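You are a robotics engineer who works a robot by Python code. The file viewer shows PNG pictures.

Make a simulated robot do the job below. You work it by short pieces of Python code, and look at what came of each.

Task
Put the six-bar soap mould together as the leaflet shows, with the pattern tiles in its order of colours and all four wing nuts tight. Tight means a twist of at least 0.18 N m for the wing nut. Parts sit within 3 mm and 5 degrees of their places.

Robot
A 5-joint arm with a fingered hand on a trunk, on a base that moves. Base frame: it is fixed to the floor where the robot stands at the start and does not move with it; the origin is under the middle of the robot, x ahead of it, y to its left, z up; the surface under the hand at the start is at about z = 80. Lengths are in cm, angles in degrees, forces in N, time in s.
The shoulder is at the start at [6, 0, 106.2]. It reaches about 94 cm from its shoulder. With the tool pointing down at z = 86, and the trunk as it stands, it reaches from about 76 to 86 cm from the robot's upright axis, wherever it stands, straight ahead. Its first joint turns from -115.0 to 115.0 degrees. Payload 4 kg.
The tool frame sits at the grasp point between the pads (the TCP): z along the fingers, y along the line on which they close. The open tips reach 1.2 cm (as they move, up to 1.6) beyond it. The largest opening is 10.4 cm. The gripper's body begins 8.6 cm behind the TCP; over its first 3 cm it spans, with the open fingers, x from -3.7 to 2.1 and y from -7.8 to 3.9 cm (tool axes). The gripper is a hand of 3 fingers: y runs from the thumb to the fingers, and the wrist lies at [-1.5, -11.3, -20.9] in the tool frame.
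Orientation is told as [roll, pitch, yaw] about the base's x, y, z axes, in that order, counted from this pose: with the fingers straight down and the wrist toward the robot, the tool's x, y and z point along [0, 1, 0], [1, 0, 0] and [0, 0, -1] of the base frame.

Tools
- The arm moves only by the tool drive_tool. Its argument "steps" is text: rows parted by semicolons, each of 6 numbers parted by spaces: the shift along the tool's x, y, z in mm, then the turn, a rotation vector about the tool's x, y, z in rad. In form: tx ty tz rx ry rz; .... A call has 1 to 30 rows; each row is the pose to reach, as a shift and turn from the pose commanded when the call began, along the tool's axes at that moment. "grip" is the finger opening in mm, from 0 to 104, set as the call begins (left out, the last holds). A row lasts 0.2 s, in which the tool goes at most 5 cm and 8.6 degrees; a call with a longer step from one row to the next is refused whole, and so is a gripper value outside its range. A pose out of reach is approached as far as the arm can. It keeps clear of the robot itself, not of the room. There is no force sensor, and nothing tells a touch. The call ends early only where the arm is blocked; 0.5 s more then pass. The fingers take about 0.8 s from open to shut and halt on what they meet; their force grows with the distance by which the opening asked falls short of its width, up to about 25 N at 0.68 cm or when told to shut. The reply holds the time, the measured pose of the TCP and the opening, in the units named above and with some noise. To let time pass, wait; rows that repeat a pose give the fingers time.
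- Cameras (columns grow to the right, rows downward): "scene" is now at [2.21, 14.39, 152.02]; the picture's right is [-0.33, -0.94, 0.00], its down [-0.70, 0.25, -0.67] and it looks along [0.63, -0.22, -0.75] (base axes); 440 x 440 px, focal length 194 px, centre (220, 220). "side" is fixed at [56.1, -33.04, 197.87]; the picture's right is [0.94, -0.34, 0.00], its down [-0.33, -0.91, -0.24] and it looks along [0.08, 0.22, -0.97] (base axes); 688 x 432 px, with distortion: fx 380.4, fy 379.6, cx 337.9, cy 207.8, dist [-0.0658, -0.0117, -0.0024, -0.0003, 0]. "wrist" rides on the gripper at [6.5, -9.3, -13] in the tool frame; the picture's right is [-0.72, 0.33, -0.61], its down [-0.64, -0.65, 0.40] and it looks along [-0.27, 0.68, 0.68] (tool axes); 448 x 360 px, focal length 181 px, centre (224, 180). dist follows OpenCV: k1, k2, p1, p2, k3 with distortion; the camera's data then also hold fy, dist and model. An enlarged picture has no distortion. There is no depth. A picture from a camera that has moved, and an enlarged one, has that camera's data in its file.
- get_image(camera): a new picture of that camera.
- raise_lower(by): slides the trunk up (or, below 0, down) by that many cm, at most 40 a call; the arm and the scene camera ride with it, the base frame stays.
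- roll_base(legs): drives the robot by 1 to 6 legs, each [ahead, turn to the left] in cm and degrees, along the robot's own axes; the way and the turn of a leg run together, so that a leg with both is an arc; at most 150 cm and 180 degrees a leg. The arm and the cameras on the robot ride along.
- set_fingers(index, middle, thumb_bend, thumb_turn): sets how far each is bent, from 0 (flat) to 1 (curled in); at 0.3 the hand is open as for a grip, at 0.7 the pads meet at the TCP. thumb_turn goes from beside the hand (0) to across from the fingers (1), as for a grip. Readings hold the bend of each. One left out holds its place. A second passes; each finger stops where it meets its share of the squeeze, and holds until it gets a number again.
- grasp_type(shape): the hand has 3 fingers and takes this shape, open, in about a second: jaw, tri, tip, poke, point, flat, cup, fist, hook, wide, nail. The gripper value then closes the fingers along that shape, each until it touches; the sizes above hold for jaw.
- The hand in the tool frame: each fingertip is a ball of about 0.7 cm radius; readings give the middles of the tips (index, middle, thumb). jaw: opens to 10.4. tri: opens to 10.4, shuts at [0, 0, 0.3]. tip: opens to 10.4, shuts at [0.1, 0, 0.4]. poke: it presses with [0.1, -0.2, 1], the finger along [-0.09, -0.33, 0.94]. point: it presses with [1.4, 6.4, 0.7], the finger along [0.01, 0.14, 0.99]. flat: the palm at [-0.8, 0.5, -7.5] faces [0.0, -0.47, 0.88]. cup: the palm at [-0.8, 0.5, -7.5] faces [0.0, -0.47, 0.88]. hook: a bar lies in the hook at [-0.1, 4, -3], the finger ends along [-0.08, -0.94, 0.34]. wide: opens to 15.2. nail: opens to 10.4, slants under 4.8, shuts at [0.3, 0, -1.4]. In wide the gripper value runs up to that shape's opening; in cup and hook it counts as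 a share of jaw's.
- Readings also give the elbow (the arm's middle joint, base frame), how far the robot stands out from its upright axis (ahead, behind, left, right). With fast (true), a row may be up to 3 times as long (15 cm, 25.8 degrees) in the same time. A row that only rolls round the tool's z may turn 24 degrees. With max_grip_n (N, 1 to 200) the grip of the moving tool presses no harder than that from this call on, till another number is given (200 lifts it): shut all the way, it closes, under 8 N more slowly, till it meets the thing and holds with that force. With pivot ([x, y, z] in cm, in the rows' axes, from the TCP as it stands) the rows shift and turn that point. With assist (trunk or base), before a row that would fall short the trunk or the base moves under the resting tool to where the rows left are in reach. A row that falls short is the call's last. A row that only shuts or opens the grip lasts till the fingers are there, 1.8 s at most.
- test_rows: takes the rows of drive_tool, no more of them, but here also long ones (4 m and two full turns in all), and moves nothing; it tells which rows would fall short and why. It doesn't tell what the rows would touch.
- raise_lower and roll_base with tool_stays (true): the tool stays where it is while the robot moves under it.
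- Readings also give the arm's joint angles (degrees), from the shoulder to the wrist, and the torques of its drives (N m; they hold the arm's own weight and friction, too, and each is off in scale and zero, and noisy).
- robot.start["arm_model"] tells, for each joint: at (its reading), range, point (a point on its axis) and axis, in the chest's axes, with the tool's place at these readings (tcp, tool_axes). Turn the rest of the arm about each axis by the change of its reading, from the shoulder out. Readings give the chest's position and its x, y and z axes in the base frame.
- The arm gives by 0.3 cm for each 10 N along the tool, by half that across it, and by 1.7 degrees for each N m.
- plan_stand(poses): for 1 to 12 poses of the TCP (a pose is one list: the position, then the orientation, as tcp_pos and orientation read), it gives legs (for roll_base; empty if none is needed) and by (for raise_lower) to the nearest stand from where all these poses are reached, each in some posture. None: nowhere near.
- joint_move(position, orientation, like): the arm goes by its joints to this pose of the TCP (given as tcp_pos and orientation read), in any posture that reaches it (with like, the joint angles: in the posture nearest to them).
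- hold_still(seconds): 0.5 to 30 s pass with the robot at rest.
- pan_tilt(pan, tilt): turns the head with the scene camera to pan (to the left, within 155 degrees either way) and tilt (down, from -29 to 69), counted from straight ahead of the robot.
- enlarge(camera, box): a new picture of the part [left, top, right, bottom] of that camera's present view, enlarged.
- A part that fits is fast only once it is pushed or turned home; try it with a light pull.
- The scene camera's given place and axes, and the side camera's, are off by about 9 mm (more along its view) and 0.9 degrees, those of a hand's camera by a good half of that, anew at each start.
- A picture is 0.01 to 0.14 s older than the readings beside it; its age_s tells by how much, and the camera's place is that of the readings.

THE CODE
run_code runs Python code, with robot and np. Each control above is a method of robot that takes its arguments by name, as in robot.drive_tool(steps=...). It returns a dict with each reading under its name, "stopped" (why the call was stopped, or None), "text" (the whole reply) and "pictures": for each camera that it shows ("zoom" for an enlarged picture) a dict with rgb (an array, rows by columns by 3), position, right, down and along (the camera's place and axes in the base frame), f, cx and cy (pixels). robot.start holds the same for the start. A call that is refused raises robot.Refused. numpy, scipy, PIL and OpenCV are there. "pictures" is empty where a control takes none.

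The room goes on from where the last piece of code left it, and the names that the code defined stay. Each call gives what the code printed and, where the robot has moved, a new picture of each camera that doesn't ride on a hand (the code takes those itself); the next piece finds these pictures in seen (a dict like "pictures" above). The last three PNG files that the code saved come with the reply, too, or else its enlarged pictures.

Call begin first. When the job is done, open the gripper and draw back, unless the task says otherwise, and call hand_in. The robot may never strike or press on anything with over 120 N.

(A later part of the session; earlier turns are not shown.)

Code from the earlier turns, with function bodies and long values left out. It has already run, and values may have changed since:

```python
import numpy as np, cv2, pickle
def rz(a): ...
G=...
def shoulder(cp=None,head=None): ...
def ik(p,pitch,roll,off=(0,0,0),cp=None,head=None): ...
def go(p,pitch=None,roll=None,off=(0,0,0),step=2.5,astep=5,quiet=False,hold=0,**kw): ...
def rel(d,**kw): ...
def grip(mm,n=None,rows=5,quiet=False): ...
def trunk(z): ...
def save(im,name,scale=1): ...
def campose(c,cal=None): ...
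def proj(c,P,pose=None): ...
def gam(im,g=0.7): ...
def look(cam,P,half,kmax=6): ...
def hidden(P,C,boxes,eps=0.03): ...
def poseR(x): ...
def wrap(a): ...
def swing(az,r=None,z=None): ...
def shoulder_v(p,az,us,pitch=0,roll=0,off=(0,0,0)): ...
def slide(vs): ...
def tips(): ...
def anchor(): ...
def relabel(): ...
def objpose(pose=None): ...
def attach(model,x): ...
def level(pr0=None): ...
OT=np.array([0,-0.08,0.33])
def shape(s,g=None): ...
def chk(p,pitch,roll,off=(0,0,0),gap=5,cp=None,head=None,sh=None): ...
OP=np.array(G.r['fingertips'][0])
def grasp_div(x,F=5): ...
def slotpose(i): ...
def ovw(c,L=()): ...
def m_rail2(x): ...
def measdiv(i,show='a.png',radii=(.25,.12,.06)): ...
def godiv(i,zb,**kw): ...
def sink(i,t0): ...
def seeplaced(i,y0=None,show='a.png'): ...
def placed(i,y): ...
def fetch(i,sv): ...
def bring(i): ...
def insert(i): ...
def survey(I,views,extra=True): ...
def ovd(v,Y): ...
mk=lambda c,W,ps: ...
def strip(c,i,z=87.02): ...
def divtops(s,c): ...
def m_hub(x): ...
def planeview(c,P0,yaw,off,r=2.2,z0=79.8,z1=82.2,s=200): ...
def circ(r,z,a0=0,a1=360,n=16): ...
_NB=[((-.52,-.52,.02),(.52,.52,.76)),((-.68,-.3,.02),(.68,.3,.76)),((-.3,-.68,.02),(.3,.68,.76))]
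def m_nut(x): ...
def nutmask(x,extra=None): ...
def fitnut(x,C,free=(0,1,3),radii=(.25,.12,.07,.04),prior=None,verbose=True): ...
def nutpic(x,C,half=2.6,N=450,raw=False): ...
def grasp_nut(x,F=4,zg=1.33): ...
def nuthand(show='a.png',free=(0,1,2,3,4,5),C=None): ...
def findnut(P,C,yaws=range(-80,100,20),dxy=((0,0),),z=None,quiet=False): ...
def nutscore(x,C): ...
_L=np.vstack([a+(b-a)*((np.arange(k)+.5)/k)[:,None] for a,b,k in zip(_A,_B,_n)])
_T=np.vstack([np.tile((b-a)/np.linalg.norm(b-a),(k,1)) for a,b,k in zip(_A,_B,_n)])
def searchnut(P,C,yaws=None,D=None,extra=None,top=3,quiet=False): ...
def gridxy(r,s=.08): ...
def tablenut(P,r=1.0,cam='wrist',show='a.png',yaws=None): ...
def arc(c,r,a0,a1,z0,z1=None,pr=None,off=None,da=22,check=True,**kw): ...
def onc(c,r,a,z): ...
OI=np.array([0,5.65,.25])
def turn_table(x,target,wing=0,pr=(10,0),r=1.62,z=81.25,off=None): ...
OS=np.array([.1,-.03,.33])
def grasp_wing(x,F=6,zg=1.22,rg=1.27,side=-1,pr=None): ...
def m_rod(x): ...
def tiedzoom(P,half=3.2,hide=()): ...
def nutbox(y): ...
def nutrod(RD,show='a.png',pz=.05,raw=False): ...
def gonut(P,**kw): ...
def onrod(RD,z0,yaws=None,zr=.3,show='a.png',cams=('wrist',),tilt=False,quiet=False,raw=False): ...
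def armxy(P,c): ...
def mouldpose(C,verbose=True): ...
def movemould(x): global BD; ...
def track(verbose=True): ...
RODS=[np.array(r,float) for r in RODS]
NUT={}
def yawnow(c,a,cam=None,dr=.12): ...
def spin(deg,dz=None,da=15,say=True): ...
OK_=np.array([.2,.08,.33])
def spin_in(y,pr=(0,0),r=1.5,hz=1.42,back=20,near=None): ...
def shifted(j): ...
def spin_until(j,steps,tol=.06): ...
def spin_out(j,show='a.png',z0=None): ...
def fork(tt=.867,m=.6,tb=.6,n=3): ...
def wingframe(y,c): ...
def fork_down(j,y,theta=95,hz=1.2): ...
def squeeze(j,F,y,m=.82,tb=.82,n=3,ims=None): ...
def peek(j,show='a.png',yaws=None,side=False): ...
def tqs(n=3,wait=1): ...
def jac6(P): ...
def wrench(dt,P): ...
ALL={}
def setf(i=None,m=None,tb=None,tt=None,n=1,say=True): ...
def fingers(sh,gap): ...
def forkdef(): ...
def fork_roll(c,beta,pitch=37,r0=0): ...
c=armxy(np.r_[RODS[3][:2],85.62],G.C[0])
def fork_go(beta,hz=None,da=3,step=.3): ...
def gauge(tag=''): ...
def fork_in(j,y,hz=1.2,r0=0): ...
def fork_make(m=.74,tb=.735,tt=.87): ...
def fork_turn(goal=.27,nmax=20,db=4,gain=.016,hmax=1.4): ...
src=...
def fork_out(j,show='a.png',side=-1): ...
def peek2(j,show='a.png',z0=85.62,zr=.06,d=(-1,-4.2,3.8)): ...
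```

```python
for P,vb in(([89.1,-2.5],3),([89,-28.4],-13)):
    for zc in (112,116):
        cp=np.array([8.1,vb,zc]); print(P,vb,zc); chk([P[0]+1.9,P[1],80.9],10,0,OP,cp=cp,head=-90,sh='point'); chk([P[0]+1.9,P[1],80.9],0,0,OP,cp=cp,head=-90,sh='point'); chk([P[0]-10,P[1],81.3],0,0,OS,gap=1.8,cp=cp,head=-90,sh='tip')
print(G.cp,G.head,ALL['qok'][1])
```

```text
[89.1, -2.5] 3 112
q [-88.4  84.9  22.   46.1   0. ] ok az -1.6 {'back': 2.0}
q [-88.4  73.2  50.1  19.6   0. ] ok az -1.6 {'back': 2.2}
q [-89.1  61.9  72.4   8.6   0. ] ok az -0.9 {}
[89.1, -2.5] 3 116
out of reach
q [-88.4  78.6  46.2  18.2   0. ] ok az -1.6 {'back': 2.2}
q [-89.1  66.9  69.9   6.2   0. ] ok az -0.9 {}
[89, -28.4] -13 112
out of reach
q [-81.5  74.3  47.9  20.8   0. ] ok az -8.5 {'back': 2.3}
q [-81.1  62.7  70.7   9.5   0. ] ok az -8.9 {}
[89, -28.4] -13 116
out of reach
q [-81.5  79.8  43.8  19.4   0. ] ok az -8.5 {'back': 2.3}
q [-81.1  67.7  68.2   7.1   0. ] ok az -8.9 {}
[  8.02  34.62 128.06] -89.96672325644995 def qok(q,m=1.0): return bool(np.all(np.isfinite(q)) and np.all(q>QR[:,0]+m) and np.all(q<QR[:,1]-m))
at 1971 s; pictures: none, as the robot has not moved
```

```python
shape('point'); swing(-10); slide(-19); anchor(); go([62,-22,104],0,0,quiet=True); trunk(116); anchor()
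go([86,-30,86],0,0,OP,quiet=True); x=tablenut([89,-28.4],1.2); print(x)
x4=x
```

```text
base [  8.09 -13.22 128.  ] head -89.9 shoulder [  8.1  -19.22 128.  ]
search: score 3.47, best other yaw 1.53
fit [ 89.01 -28.55  80.   -44.64   0.     0.  ] n 256 med 0.007
[ 89.01 -28.55  80.   -44.64   0.     0.  ]
at 1984 s; pictures: scene, side, a.png
```

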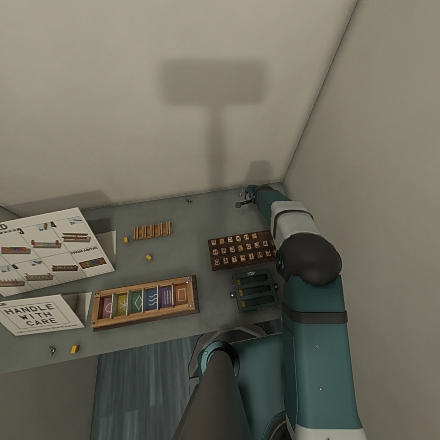

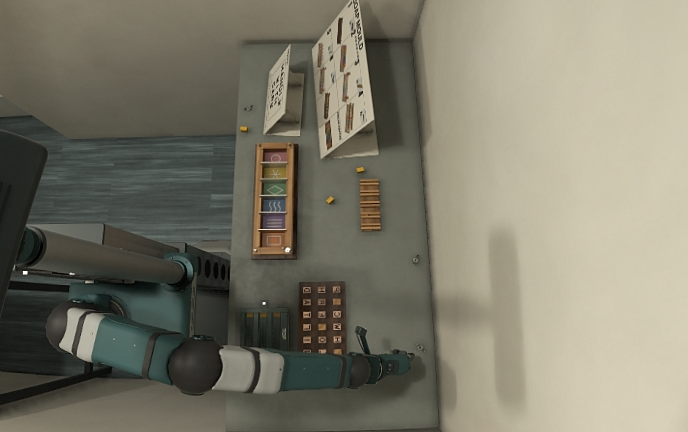

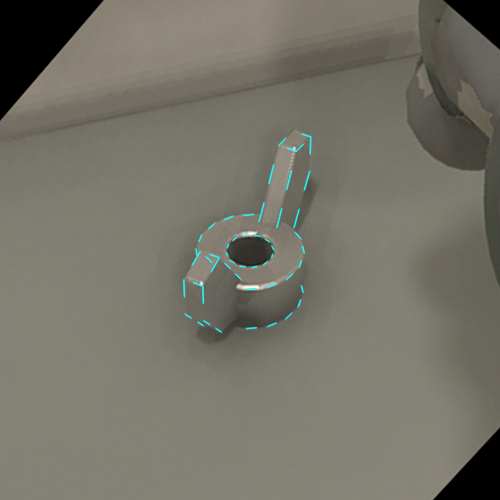

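```python
src='''
def Fnow(P):
    F,T,M=wrench(tqs(2)-G.t0,P); return F
def press_drag(x,to,off=None,pr=(0,0),Fz=2.5,h=1.42):
    off=np.array(G.r['fingertips'][0]) if off is None else off; P=np.array([x[0],x[1],80.])
    go(P+[0,0,4],*pr,off,quiet=True); relabel(); go(P+[0,0,2.2],*pr,off,quiet=True,step=.6); relabel(); z=h+.45; go(P+[0,0,z],*pr,off,quiet=True,step=.4); G.t0=tqs()
    while z>h-.6:
        z-=.12; go(P+[0,0,z],*pr,off,quiet=True); F=Fnow(P); print('%.2f'%z,np.round(tips()[0]-P,2),np.round(F,1))
        if F[2]<-Fz: break
    go([to[0],to[1],80+z],*pr,off,quiet=True,step=.6); print(np.round(tips()[0],2)); rel([0,0,3],step=.7,quiet=True)
'''
open('lib63.py','w').write(src); exec(src)
print(G.r['fingertips']); press_drag(x4,[79,-27])
go([78,-29,86],0,0,OP,quiet=True); x4=tablenut([79,-27],1.5)
```

```text
[[1.3, 5.86, 0.35], [-0.93, -0.63, -5.74], [1.75, 3.11, -2.68]]
1.75 [ 0.01 -0.05  1.72] [-0.   0.   0.1]
1.63 [ 0.02 -0.07  1.61] [ 0.3  0.1 -0.3]
1.51 [-0.03 -0.05  1.35] [-0.2  0.1  0.2]
1.39 [0.49 0.18 1.6 ] [-0.3  0.1  0.1]
1.27 [0.37 0.07 1.55] [ 0.1 -0.  -0. ]
1.15 [0.44 0.04 1.37] [-0.2  0.2 -1. ]
1.03 [0.57 0.17 1.33] [-0.2  0.3 -1.4]
0.91 [0.52 0.   1.27] [-0.1 -0.  -1.9]
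0.79 [0.5  0.02 1.33] [-1.   0.3 -3.4]
[ 79.53 -26.82  81.36]
search: score 3.56, best other yaw 1.78
fit [ 79.09 -27.05  80.   -56.26   0.     0.  ] n 267 med 0.007
at 2008 s; pictures: scene, side, a.png
```

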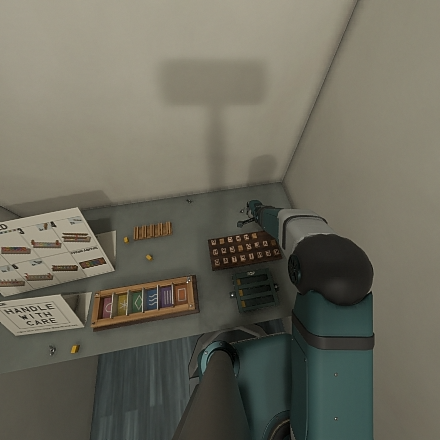

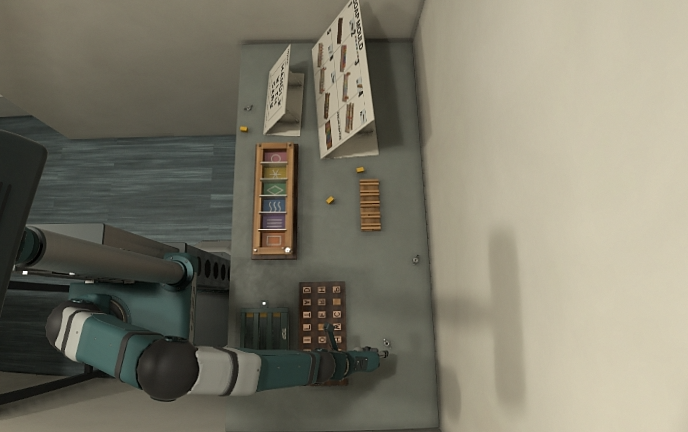

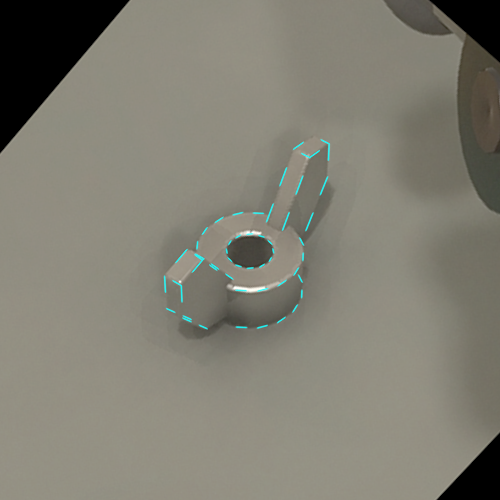

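```python
go([80,-25,90],0,0,OP,quiet=True); slide(-6); anchor()
go([86,-4.5,86],0,0,OP,quiet=True); x3=tablenut([89.1,-2.5],1.2); press_drag(x3,[77,-4])
go([76,-6,86],0,0,OP,quiet=True); x3=tablenut([77,-4],1.5)
```

```text
base [  8.43   0.5  116.15] head -89.8 shoulder [  8.45  -5.5  116.15]
search: score 3.22, best other yaw 2.07
fit [89.3  -2.36 80.   64.14  0.    0.  ] n 272 med 0.005
1.75 [ 0.07 -0.11  1.81] [-0.  -0.1  0. ]
1.63 [ 0.09 -0.08  1.68] [-0.  -0.1 -0. ]
1.51 [ 0.04 -0.07  1.43] [ 0.1 -0.  -0.2]
1.39 [0.05 0.   1.35] [ 0.   0.  -0.4]
1.27 [0.11 0.09 1.4 ] [-0.  -0.  -1.3]
1.15 [0.1  0.1  1.33] [-0.4  0.2 -3.1]
[77.32 -3.95 81.34]
search: score 2.94, best other yaw 1.74
fit [76.9  -4.04 80.   63.87  0.    0.  ] n 273 med 0.005
at 2033 s; pictures: scene, side, a.png
```

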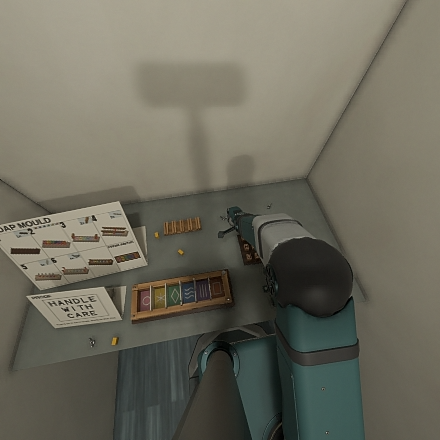

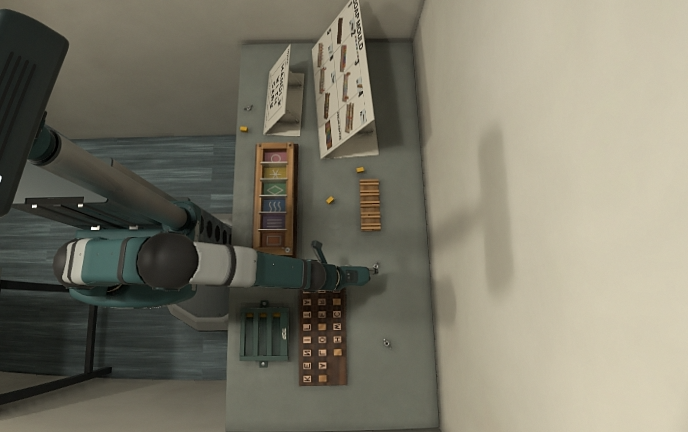

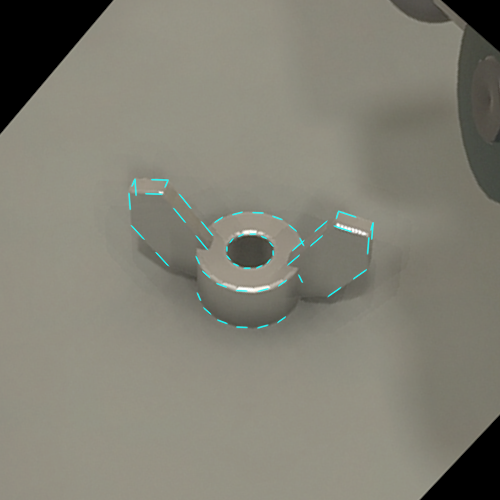

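```python
go([72,-6,95],0,0,quiet=True); shape('tip',18); swing(-26)
P=x3[:3]+rz(x3[3])@np.array([-1.27,0,1.22]); vs=shoulder_v(P,x3[3]-90,shoulder()[0],0,0,OS); print(vs); chk(P,0,0,OS,1.8,cp=np.array([8.4,vs+6,116]))
slide(vs); anchor(); go(P+rz(x3[3]-90)@np.array([0,-2,4]),0,0,OS,quiet=True); x3=tablenut(x3[:2],.8); print(ik(P,0,0,OS)[3])
```

```text
26.31171500837672
q [-63.7  73.8  55.2  14.    0. ] ok az -26.1 {}
base [  8.27  32.14 116.16] head -90.0 shoulder [  8.28  26.14 116.16]
search: score 3.23, best other yaw 1.73
fit [76.89 -4.11 80.   63.69  0.    0.  ] n 268 med 0.006
-25.94918343079248
at 2044 s; pictures: scene, side, a.png
```

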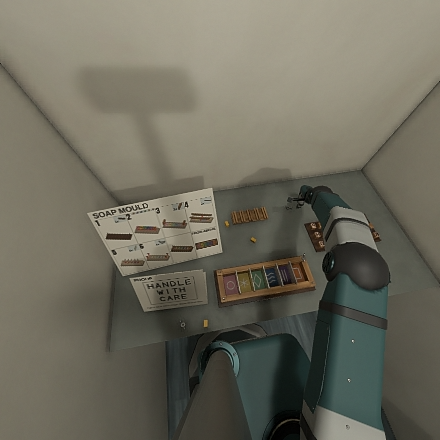

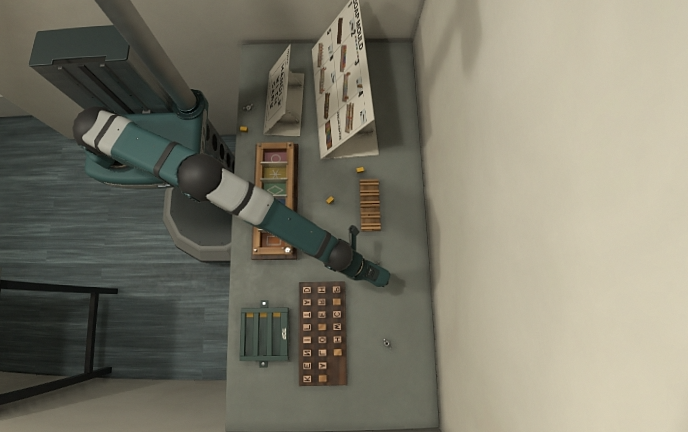

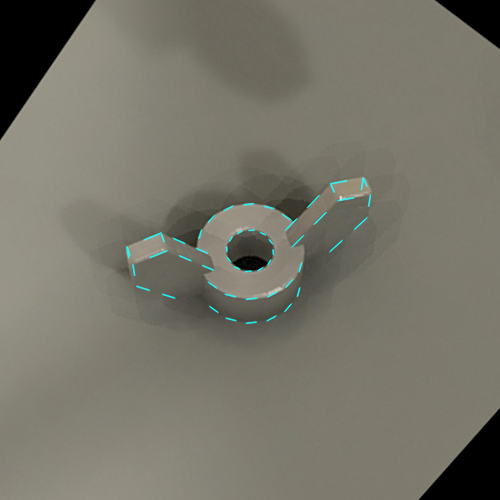

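```python
print(G.r['finger_gap'],G.r['fingertips']); grasp_wing(x3,pr=(0,0)); rel([0,0,.8],step=.4,quiet=True); rel([0,0,2.2],step=.8,quiet=True); y=nuthand()
```

```text
1.71 [[-0.03, 1.55, 0.33], [-0.89, -0.35, -4.64], [-0.03, -1.67, 0.29]]
psi -0.3 tips [[-1.44, -1.58, 1.17], [-1.45, 1.64, 1.22]]
grip 0.53 [0.7, 1.0, 0.69, 1.0] [[0.19, 0.75, 0.28], [-0.9, -0.28, -5.9], [-0.02, -0.67, 0.19]]
tips [[-1.19, -0.69, 1.16], [-1.41, 0.73, 1.26]]
fit [76.59 -3.93 83.07 62.66  0.7   5.29] n 148 med 0.008
inhand [ 1.41 -0.23  1.42] level [-5.1  1.  88. ] gap 0.53 2052.7
at 2053 s; pictures: scene, side, a.png
```

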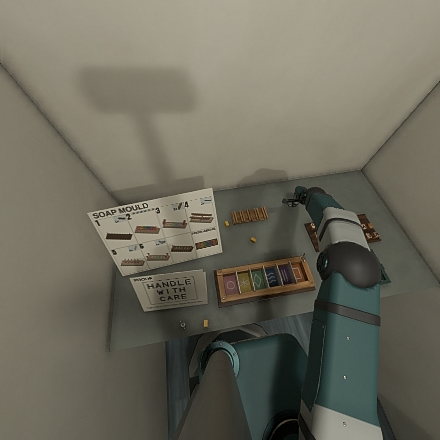

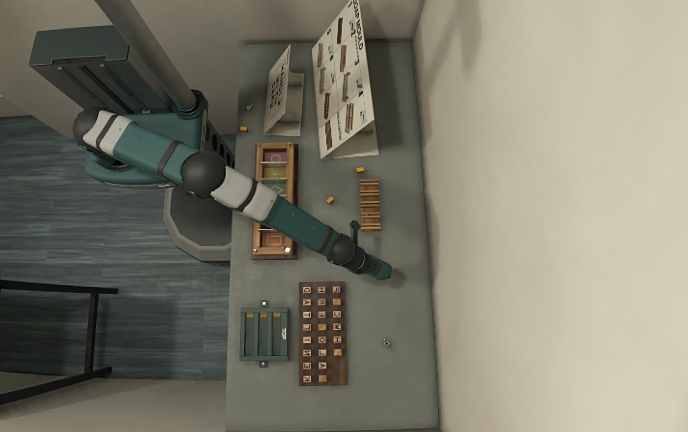

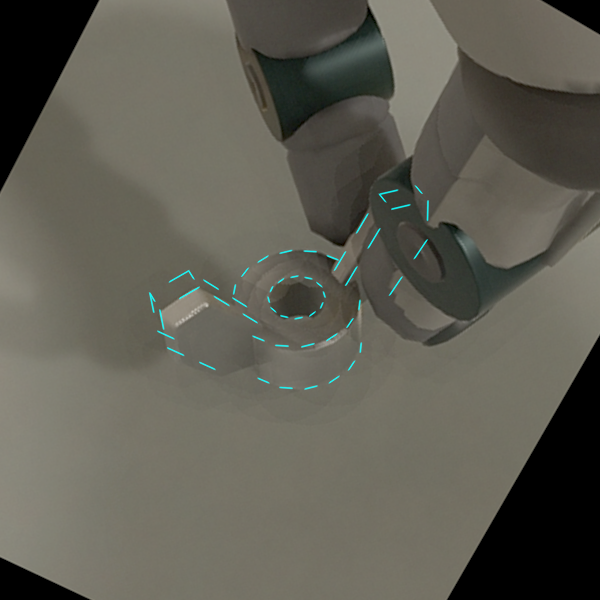

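```python
src='''
def nutscore(x,C):
    S=0;N=0; R=poseR(x); P=x[:3]
    for c in C:
        ps=campose(c); sc=c['f']/np.linalg.norm(ps[0]-P)
        if '_g' not in c:
            g=cv2.GaussianBlur(np.sqrt(c['rgb'].astype(np.float32).mean(2))*16,(0,0),max(.8,sc*.025)); c['_g']=(cv2.Sobel(g,cv2.CV_32F,1,0)/8*sc*.05,cv2.Sobel(g,cv2.CV_32F,0,1)/8*sc*.05)
        gx,gy=c['_g']; H,Wd=gx.shape; W=_L@R.T+P; ok=~hidden(_L,R.T@(ps[0]-P),_NB)&nutmask(x)(c,W,ps)
        W=W[ok]; uv=proj(c,W,ps); tg=proj(c,W+.01*_T[ok]@R.T,ps)-uv; tg/=np.linalg.norm(tg,axis=1)[:,None]+1e-9
        ix=np.clip(np.round(uv[:,0]).astype(int),0,Wd-1); iy=np.clip(np.round(uv[:,1]).astype(int),0,H-1); a_,b_=gx[iy,ix],gy[iy,ix]
        S+=np.clip(abs(-a_*tg[:,1]+b_*tg[:,0])-abs(a_*tg[:,0]+b_*tg[:,1]),-3,4).sum(); N+=ok.sum()
    return S/(N+30)
def multifit(y0,C,piv=(-1.3,0,1.2),prior=(.25,.25,.15,8,8,8)):
    out=[]; piv=np.array(piv); g=y0[:3]+poseR(y0)@piv
    for da in(-8,0,8):
        for dp in(-8,0,8):
            for dr in(-7,0,7):
                x=y0+np.r_[0,0,0,da,dp,dr]; x[:3]=g-poseR(x)@piv
                x=fitnut(x,C,free=(0,1,2,3,4,5),radii=(.15,.08,.04),prior=list(prior),verbose=False); out.append((nutscore(x,C),x))
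    out.sort(key=lambda o:-o[0])
    for s,x in out[:5]: print('%.2f'%s,np.round(x,2),'pinch moved',np.round(x[:3]+poseR(x)@piv-g,2))
    return out[0][1]
'''
open('lib64.py','w').write(src); exec(src)
import time; t=time.time(); print(nutscore(y,G.C)); y2=multifit(y,G.C); print(time.time()-t); save(nutpic(y2,G.C,3.0,600,raw=True),'a.png')
```

```text
1.52636238550445
2.00 [76.69 -4.07 82.87 69.92  1.44  2.23] pinch moved [ 0.2  -0.16 -0.18]
2.00 [76.69 -4.07 82.87 69.95  1.43  2.27] pinch moved [ 0.2  -0.16 -0.18]
1.99 [76.68 -4.04 82.91 69.87  1.11  1.88] pinch moved [ 0.18 -0.13 -0.15]
1.99 [76.68 -4.04 82.91 69.92  1.13  1.96] pinch moved [ 0.18 -0.13 -0.15]
1.94 [76.68 -4.05 82.9  69.6   1.16  1.59] pinch moved [ 0.17 -0.13 -0.16]
2.1095364093780518
at 2053 s; pictures: a.png
```

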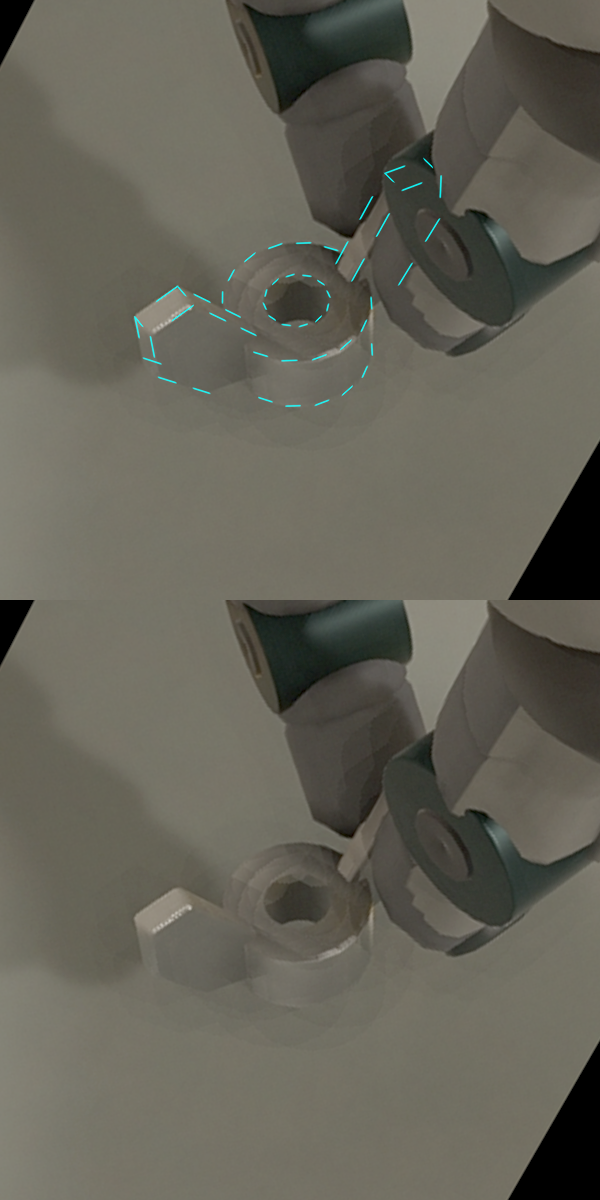

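```python
cam=campose(G.C[0])[0]; y3=y2.copy(); y3[:3]=cam+(y2[:3]-cam)*(83.03-cam[2])/(y2[2]-cam[2]); y3=fitnut(y3,G.C,free=(0,1,2,3,4,5),radii=(.08,.04),prior=[.2,.2,.03,6,6,6]); attach(m_nut,y3); print(G.obj[0],level())
rel([0,0,3],quiet=True); trunk(128); anchor(); RD=RODS[2]; chk(RD+[0,0,1],*level()[:2],G.obj[0],.5)
gonut(RD+[2,-2,8]); gonut(RD+[0,0,3]); relabel(); gonut(RD+[0,0,1],step=.7); y=nutrod(RD,raw=True)
```

```text
fit [76.68 -4.04 82.91 69.84  1.19  1.91] n 186 med 0.006
[ 1.34 -0.1   1.58] (np.float64(-1.6011734605166033), np.float64(2.324178984712142), np.float64(94.11925591115177))
q [-47.8  52.6 133.4 -44.5   2.3] ok az -42.2 {'mould': 1.9}
 tie wrist [-0.02 -0.08 -0.12  0.01]
nut-rod [-0.06 -0.02  0.94] yaw 51 tilt u,v [3.5 1.3] inhand [ 1.22 -0.12  1.7 ] 2061.1
at 2061 s; pictures: scene, side, a.png
```

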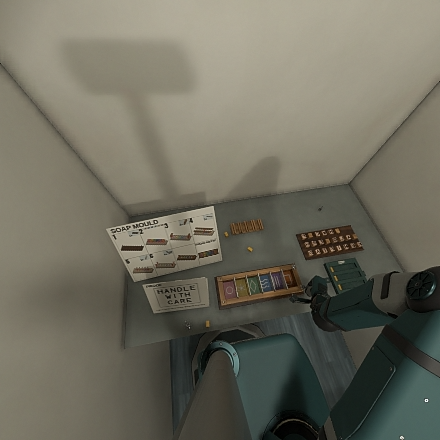

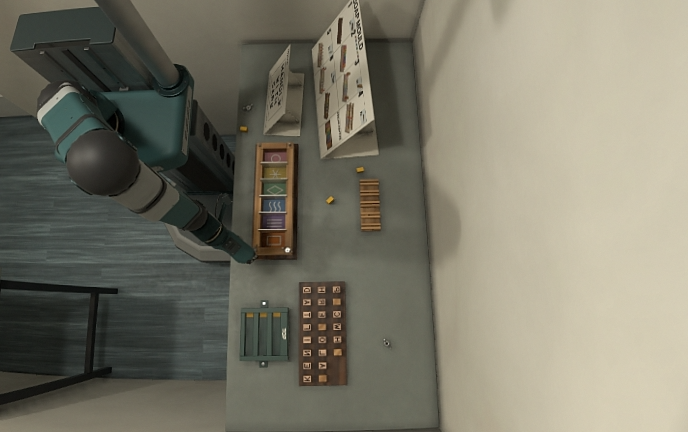

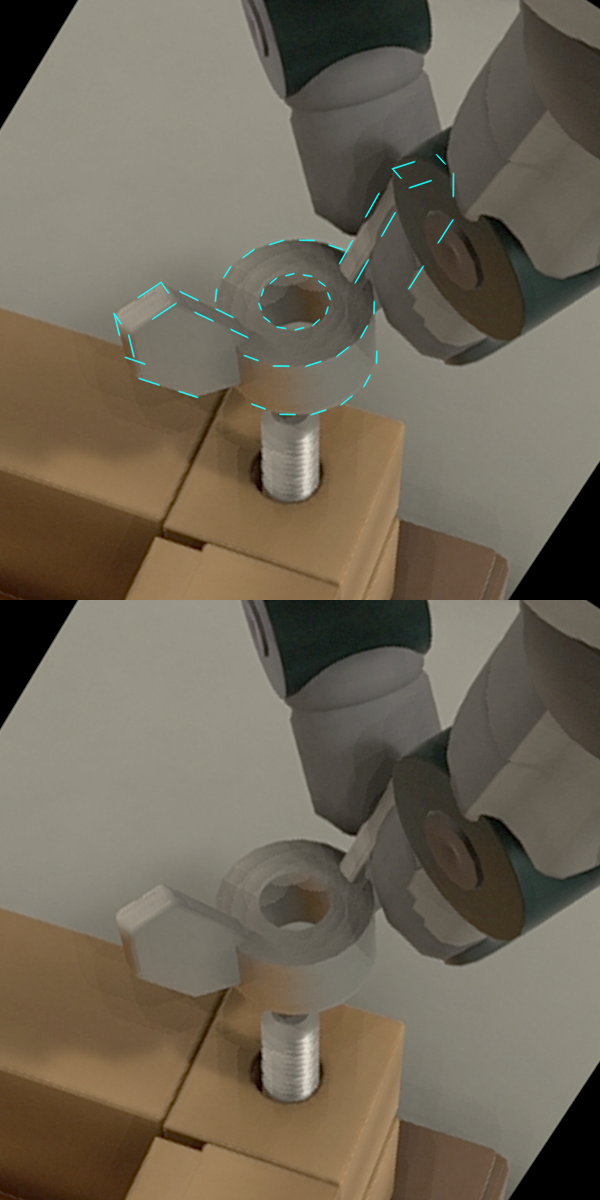

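```python
G.minclear=-.15
relabel(); gonut(RD+[0,0,.35],step=.3); y=nutrod(RD,raw=True); print(level())
```

```text
tie wrist [ 0.   -0.04 -0.01 -0.01]
nut-rod [-0.01  0.    0.52] yaw 46 tilt u,v [-0.   0.4] inhand [ 1.26 -0.13  1.6 ] 2061.9
(np.float64(-3.4974931163634824), np.float64(8.091484254879848), np.float64(88.54338369155964))
at 2062 s; pictures: scene, side, a.png
```

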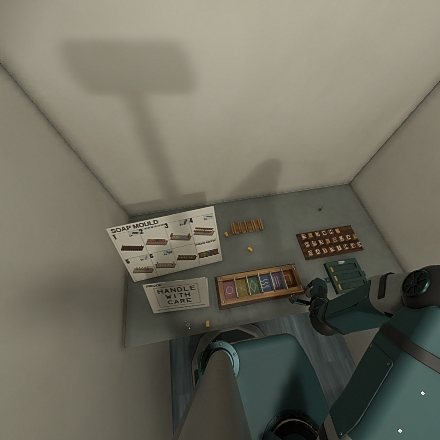

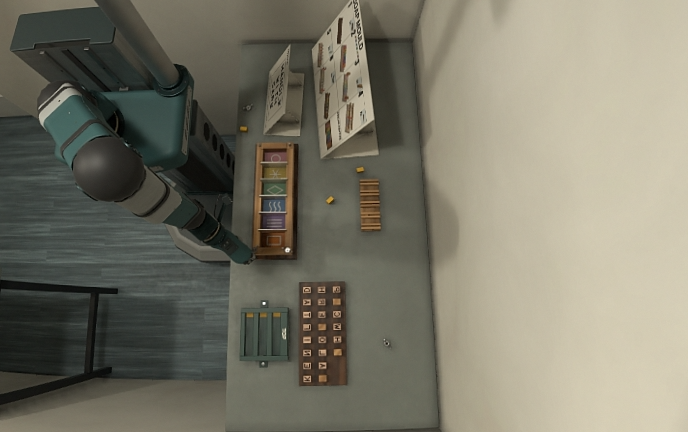

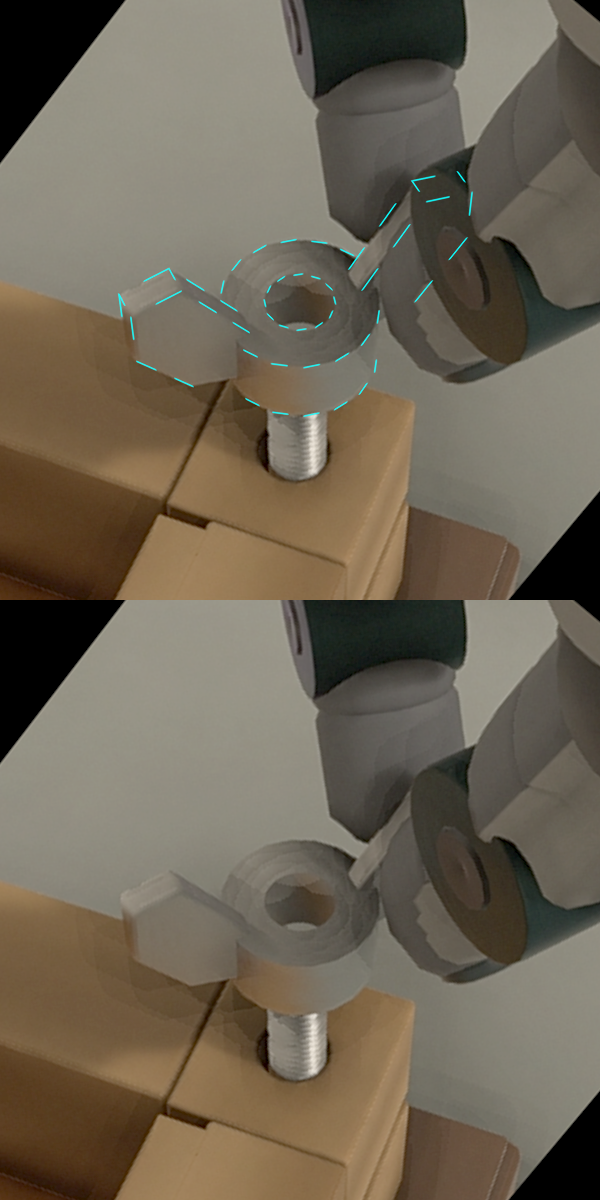

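```python
src='''
def lower_nut(RD,z0,z1=-.6,Fz=1.2):
    relabel(); G.t0=tqs(); z=z0
    while z>z1:
        z-=.1; go(RD+[0,0,z],*G.pr,G.obj[0],quiet=True); F=Fnow(RD); print('%.2f'%z,np.round(objpose()[:3]-RD,2),np.round(F,1))
        if F[2]<-Fz or np.hypot(*F[:2])>2: break
'''
open('lib65.py','w').write(src); exec(src)
lower_nut(RD,.45); y=nutrod(RD,raw=True,pz=.15)
```

```text
0.35 [-0.13  0.02  0.3 ] [-0.   0.2  0.3]
0.25 [-0.06  0.02  0.26] [ 0.3 -0.  -0.6]
0.15 [-0.07 -0.1   0.1 ] [-0.1  0.1  0.5]
0.05 [-0.05 -0.12 -0.02] [-0.1  0.2  0.4]
-0.05 [-0.11 -0.03 -0.21] [-0.3  0.3  0.5]
-0.15 [-0.08 -0.01 -0.25] [-0.5  0.3  0.7]
-0.25 [-0.04 -0.12 -0.32] [-0.2 -0.2  0.3]
-0.35 [-0.06 -0.11 -0.4 ] [-0.3  0.1  0.6]
-0.45 [-0.04 -0.02 -0.51] [-0.2  0.3  0.6]
-0.55 [-0.07  0.09 -0.58] [-0.6  0.3  1.1]
-0.65 [-0.05 -0.01 -0.65] [-0.6  0.3  1. ]
 tie wrist [ 0.   -0.01 -0.07 -0.07]
nut-rod [ 0.    0.06 -0.72] yaw 44 tilt u,v [-3.2  0. ] inhand [ 1.34 -0.15  1.67] 2078.9
at 2079 s; pictures: scene, side, a.png
```

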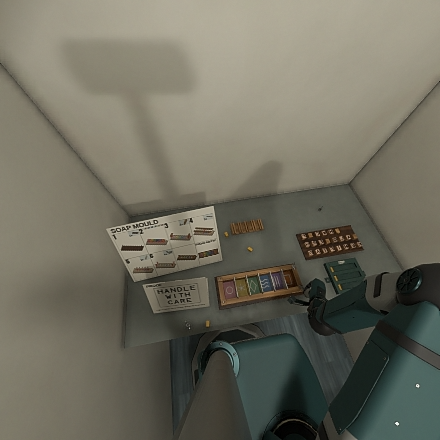

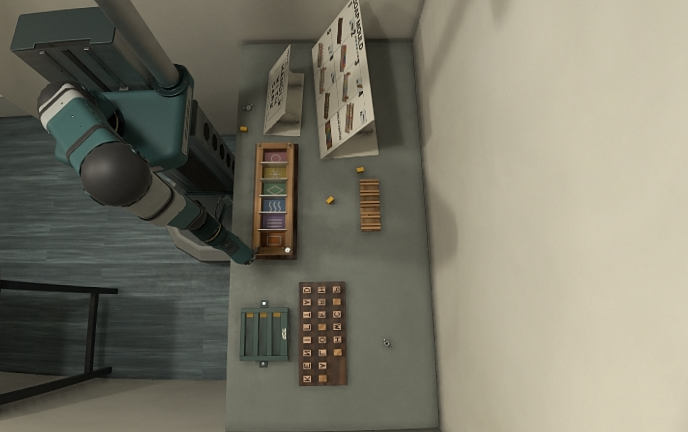

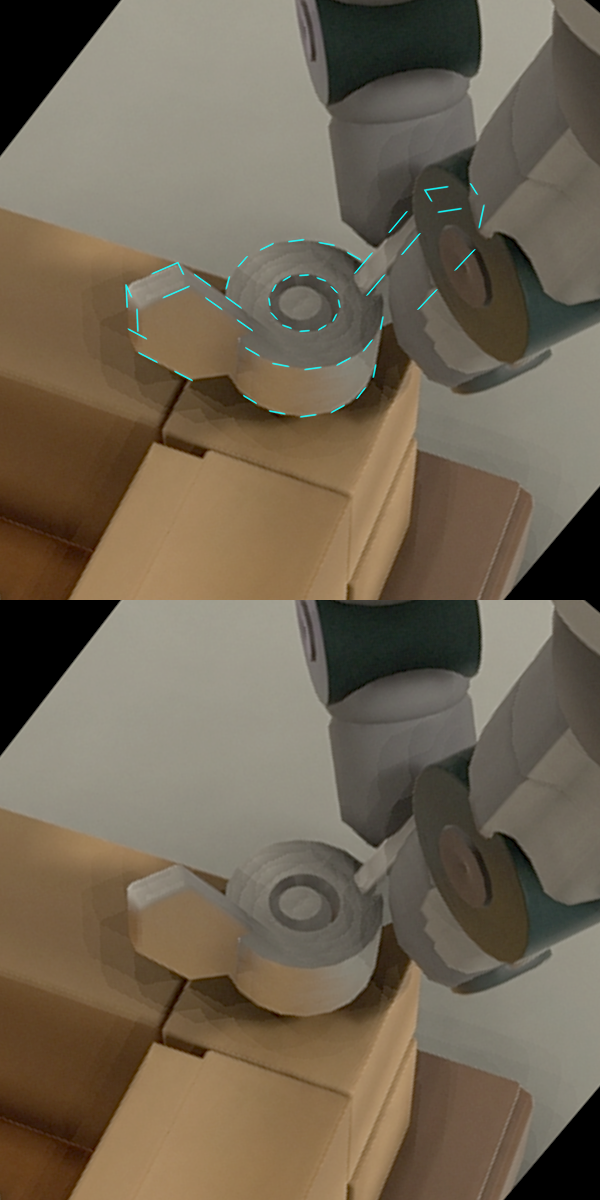

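```python
grip(16,6,rows=6); rel([0,0,3],step=.6,quiet=True); rel([0,0,3],quiet=True); G.minclear=.3
go(RD+[0,0,7],0,0,quiet=True); shape('poke'); print(G.r['fingertips'])
y=peek2(2,z0=86.1,zr=.3)
```

```text
grip 1.37 [0.63, 0.93, 0.64, 1.0] [[0.12, 1.56, 0.46], [-0.91, -0.33, -4.74], [-0.05, -1.64, 0.29]]
[[0.22, 0.29, 0.37], [-0.87, -0.38, -4.14], [1.3, 0.2, -3.58]]
mould step [ 0.   -0.   -0.01] total [-0.63 -0.09 -2.47]
 tie wrist [ 0.04 -0.08 -0.02 -0.03]
search: score 2.87, best other yaw 1.78
nut: foot over wall 0.57 yaw 42.8 off [-0.03  0.11] tilt  2087.0
at 2087 s; pictures: scene, side, a.png
```

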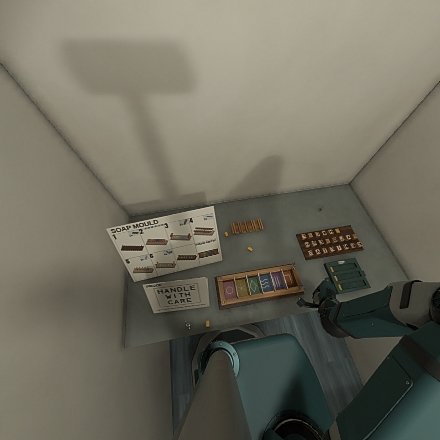

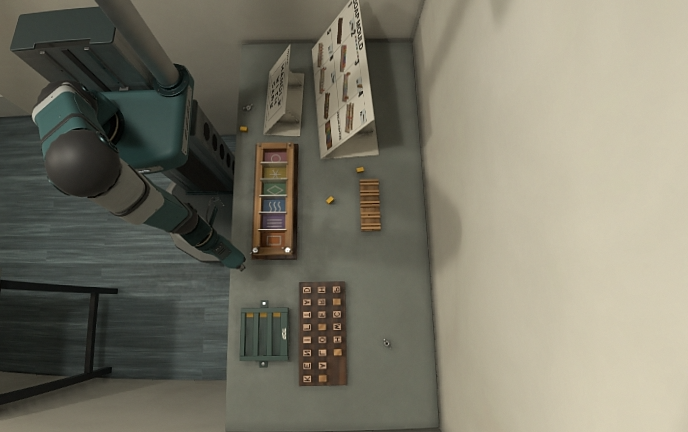

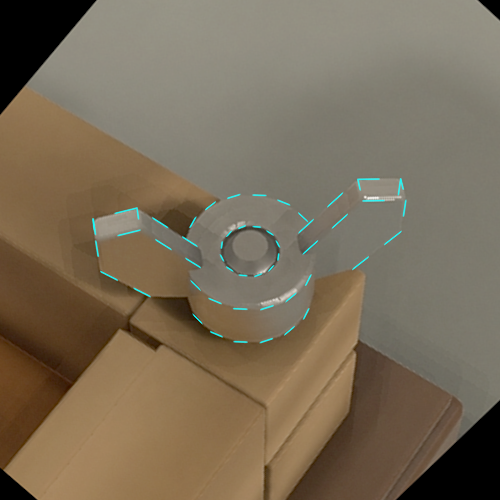

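```python
G.minclear=-.15; y[2]=86.14; spin_in(y); spin_until(2,[90]*16); print(G.sp)
```

```text
start at 99 [-0.25  1.55  1.55]
90:-47 F2.1,-1.1 d0.00 | 180:43 F1.1,-0.0 d0.00 | 270:-47 F2.6,0.2 d0.00 | 360:43 F2.8,0.5 d0.00 | 450:-47 F3.4,-2.7 d0.00 | 540:43 F0.5,-0.9 d0.00 | 630:-47 F1.8,0.6 d0.00 | 720:43 F4.2,1.2 d0.00 | 810:-47 F2.7,-1.5 d0.00 | 900:43 F2.4,-0.1 d0.00 | 990:-47 F2.5,-0.5 d0.00 | 1080:43 F3.7,1.3 d0.00 | 1170:-47 F3.1,-2.3 d0.00 | 1260:43 F1.8,-0.4 d0.00 | 1350:-47 F2.2,0.0 d0.00 | 1440:43 F5.7,1.2 d0.00 | 
{'c': array([40.83,  0.81, 86.16]), 'r': 1.5, 'a': np.float64(-1361.243948988349), 'z': np.float64(87.17940351564454), 'd': np.float64(35.920819837534964)}
at 2130 s; pictures: scene, side, 4354_zoom.png, 4355_zoom.png, 4356_zoom.png
```

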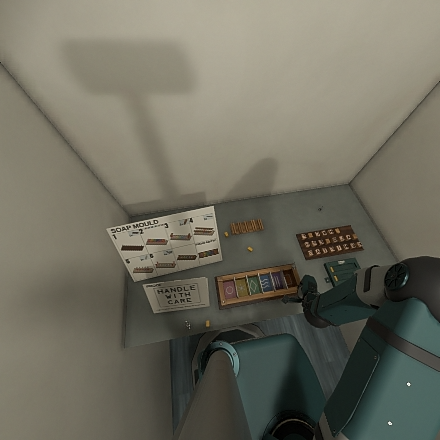

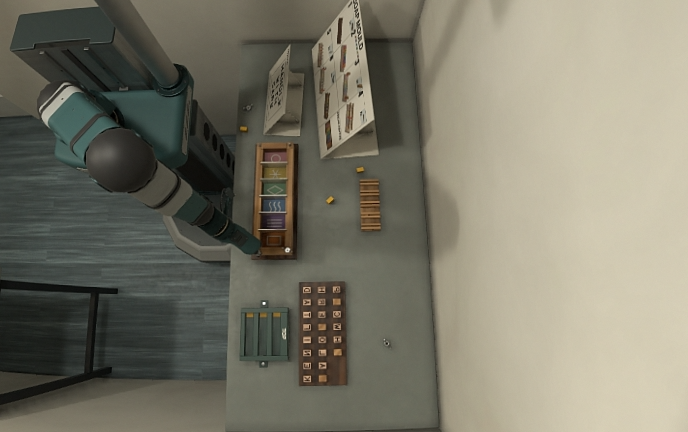

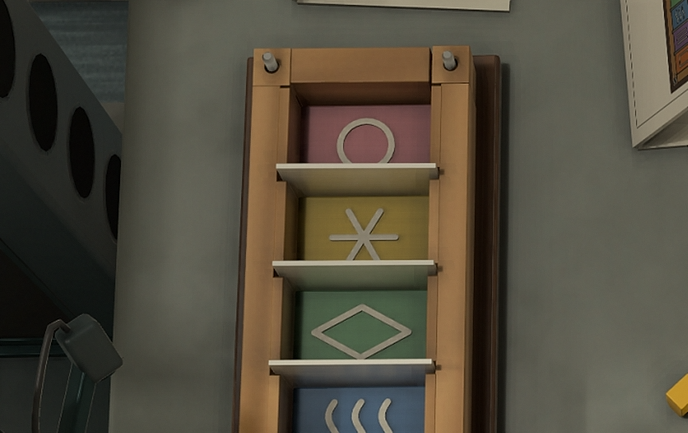

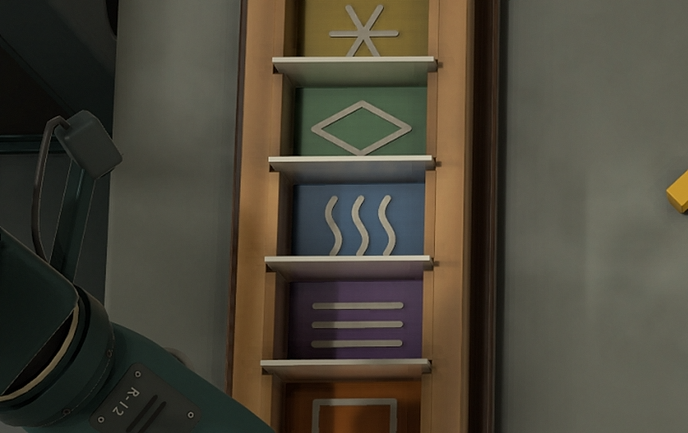

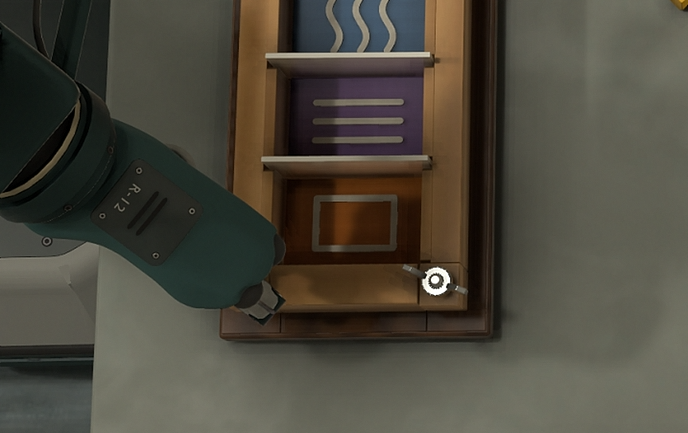

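```python
src='''
def spin_out(j,show='a.png',z0=None):
    ae=G.sp['a']-G.sp['d']; z0=z0 or max(85.62,G.sp['z']-1.42); spin(-18,0,say=False); rel([0,0,3],step=.7,quiet=True)
    y=peek2(j,show,z0,.18); print('expected %.0f'%((ae+90)%180-90)); return y
def spin_snug(j,n,dg=20,Fs=3.0):
    d0=shifted(j)
    for k in range(n):
        spin(dg,da=5,say=False); G.turned+=dg; s=G.sp; F=Fnow(onc(s['c'],s['r'],s['a'],s['z']))@rz(s['a']-s['d']); d=shifted(j)-d0
        print('%d:%.0f F%.1f,%.1f d%.2f'%(G.turned,(s['a']-s['d']+90)%180-90,-F[1],F[0],np.hypot(*d)),end=' | ')
        if np.hypot(*d)>.06 or -F[1]>Fs: print('STOP',np.round(d,2)); return True
    print(); return False
'''
open('lib66.py','w').write(src); exec(src)
y=spin_out(2)
```

```text
mould step [-0.01  0.    0.02] total [-0.64 -0.09 -2.45]
 tie wrist [ 0.03  0.01 -0.06  0.  ]
search: score 2.78, best other yaw 1.51
nut: foot over wall 0.13 yaw 46.7 off [-0.01  0.1 ] tilt  2132.8
expected 43
at 2133 s; pictures: scene, side, a.png
```

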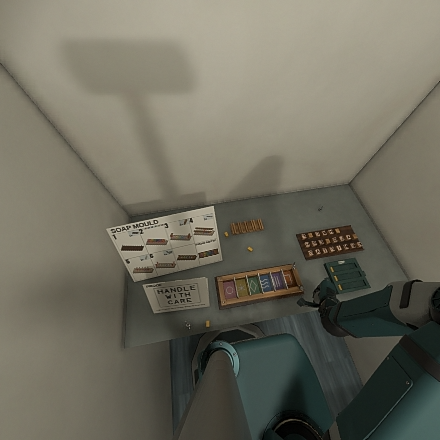

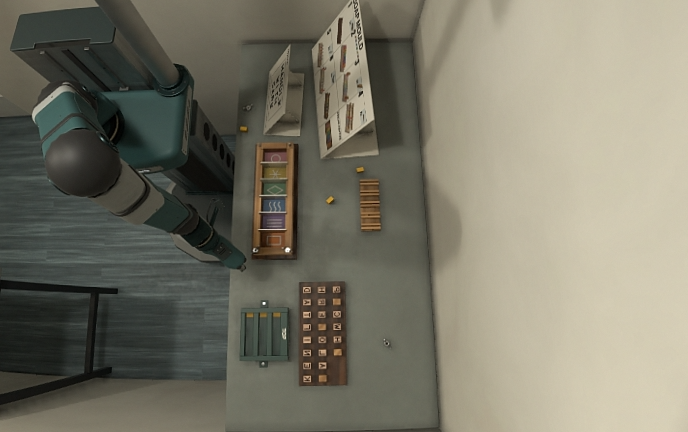

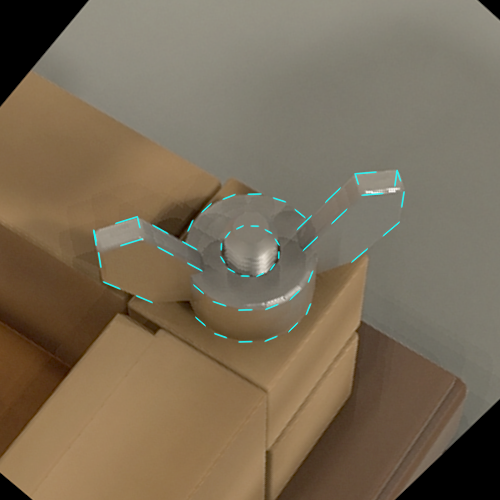

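```python
RODS[2][1]+=.05
src='''
def spin_in(y,pr=(0,0),r=1.5,hz=1.42,back=20,near=None):
    c=armxy(np.r_[G.RD[:2],y[2]],G.C[0]); d=np.degrees(np.arcsin(.88/r)); a=y[3]+d+back
    if near is not None: a=near+(a-near+90)%180-90
    G.OF=OF=OK_
    go(onc(c,r,a,c[2]+3.2),*pr,OF,quiet=True); relabel(); go(onc(c,r,a,c[2]+hz),*pr,OF,quiet=True,step=.6)
    G.sp=dict(c=c,r=r,a=a,z=c[2]+hz,d=d); G.t0=tqs(); print('start at %.0f'%a,np.round(tips()[0]-c,2)); spin(back,0,say=False); G.turned=0
'''
open('lib67.py','w').write(src); exec(src)
spin_in(y); spin_snug(2,24); save(gam(look('scene',RD,5)['rgb'],.6),'a.png')
```

```text
start at 103 [-0.26  1.57  1.51]
20:27 F4.7,1.7 d0.00 | STOP [ 0. -0.]
at 2140 s; pictures: scene, side, a.png
```

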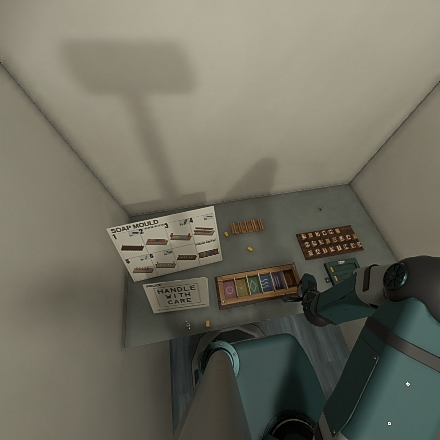

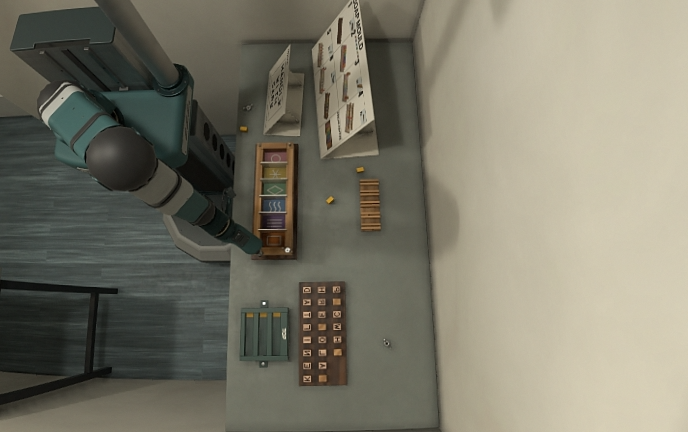

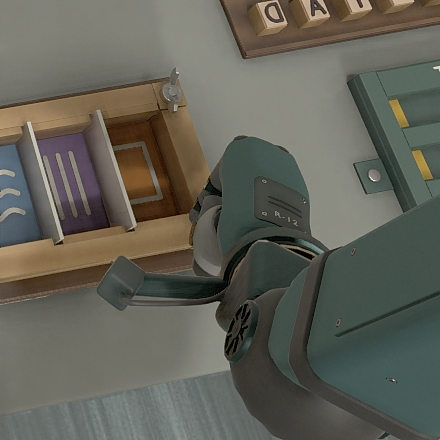

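```python
y=spin_out(2); G.minclear=.3; rel([0,0,5],quiet=True); fork_make(tt=.85); fork_in(2,y,r0=-30)
```

```text
mould step [ 0. -0.  0.] total [-0.64 -0.09 -2.44]
 tie wrist [ 0.02 -0.01 -0.07 -0.  ]
search: score 2.94, best other yaw 1.66
nut: foot over wall 0.16 yaw 38.7 off [-0.02  0.06] tilt  2142.7
expected 27
[1.0, 0.74, 0.79, 0.87] [[0.62, -0.47, -5.85], [-0.96, -0.1, -0.26], [1.93, 0.02, -0.22]] d [2.89 0.12 0.04] dz -0.10
beta 89 roll -37
[[1.03, 1.06, 2.48], [0.84, 1.15, 2.38]]
down twist -0.020 F [ 0.1 -0.  -0.1] line 84.2 wings 47.9 mid [ 0.14 -0.11  1.2 ] L 2.87 dz -0.03 [[-0.96, -0.1, -0.26], [1.9, 0.15, -0.41]]
[[0.97, 1.2, 1.22], [1.05, 0.85, 1.19]]
at 2174 s; pictures: scene, side, a.png
```

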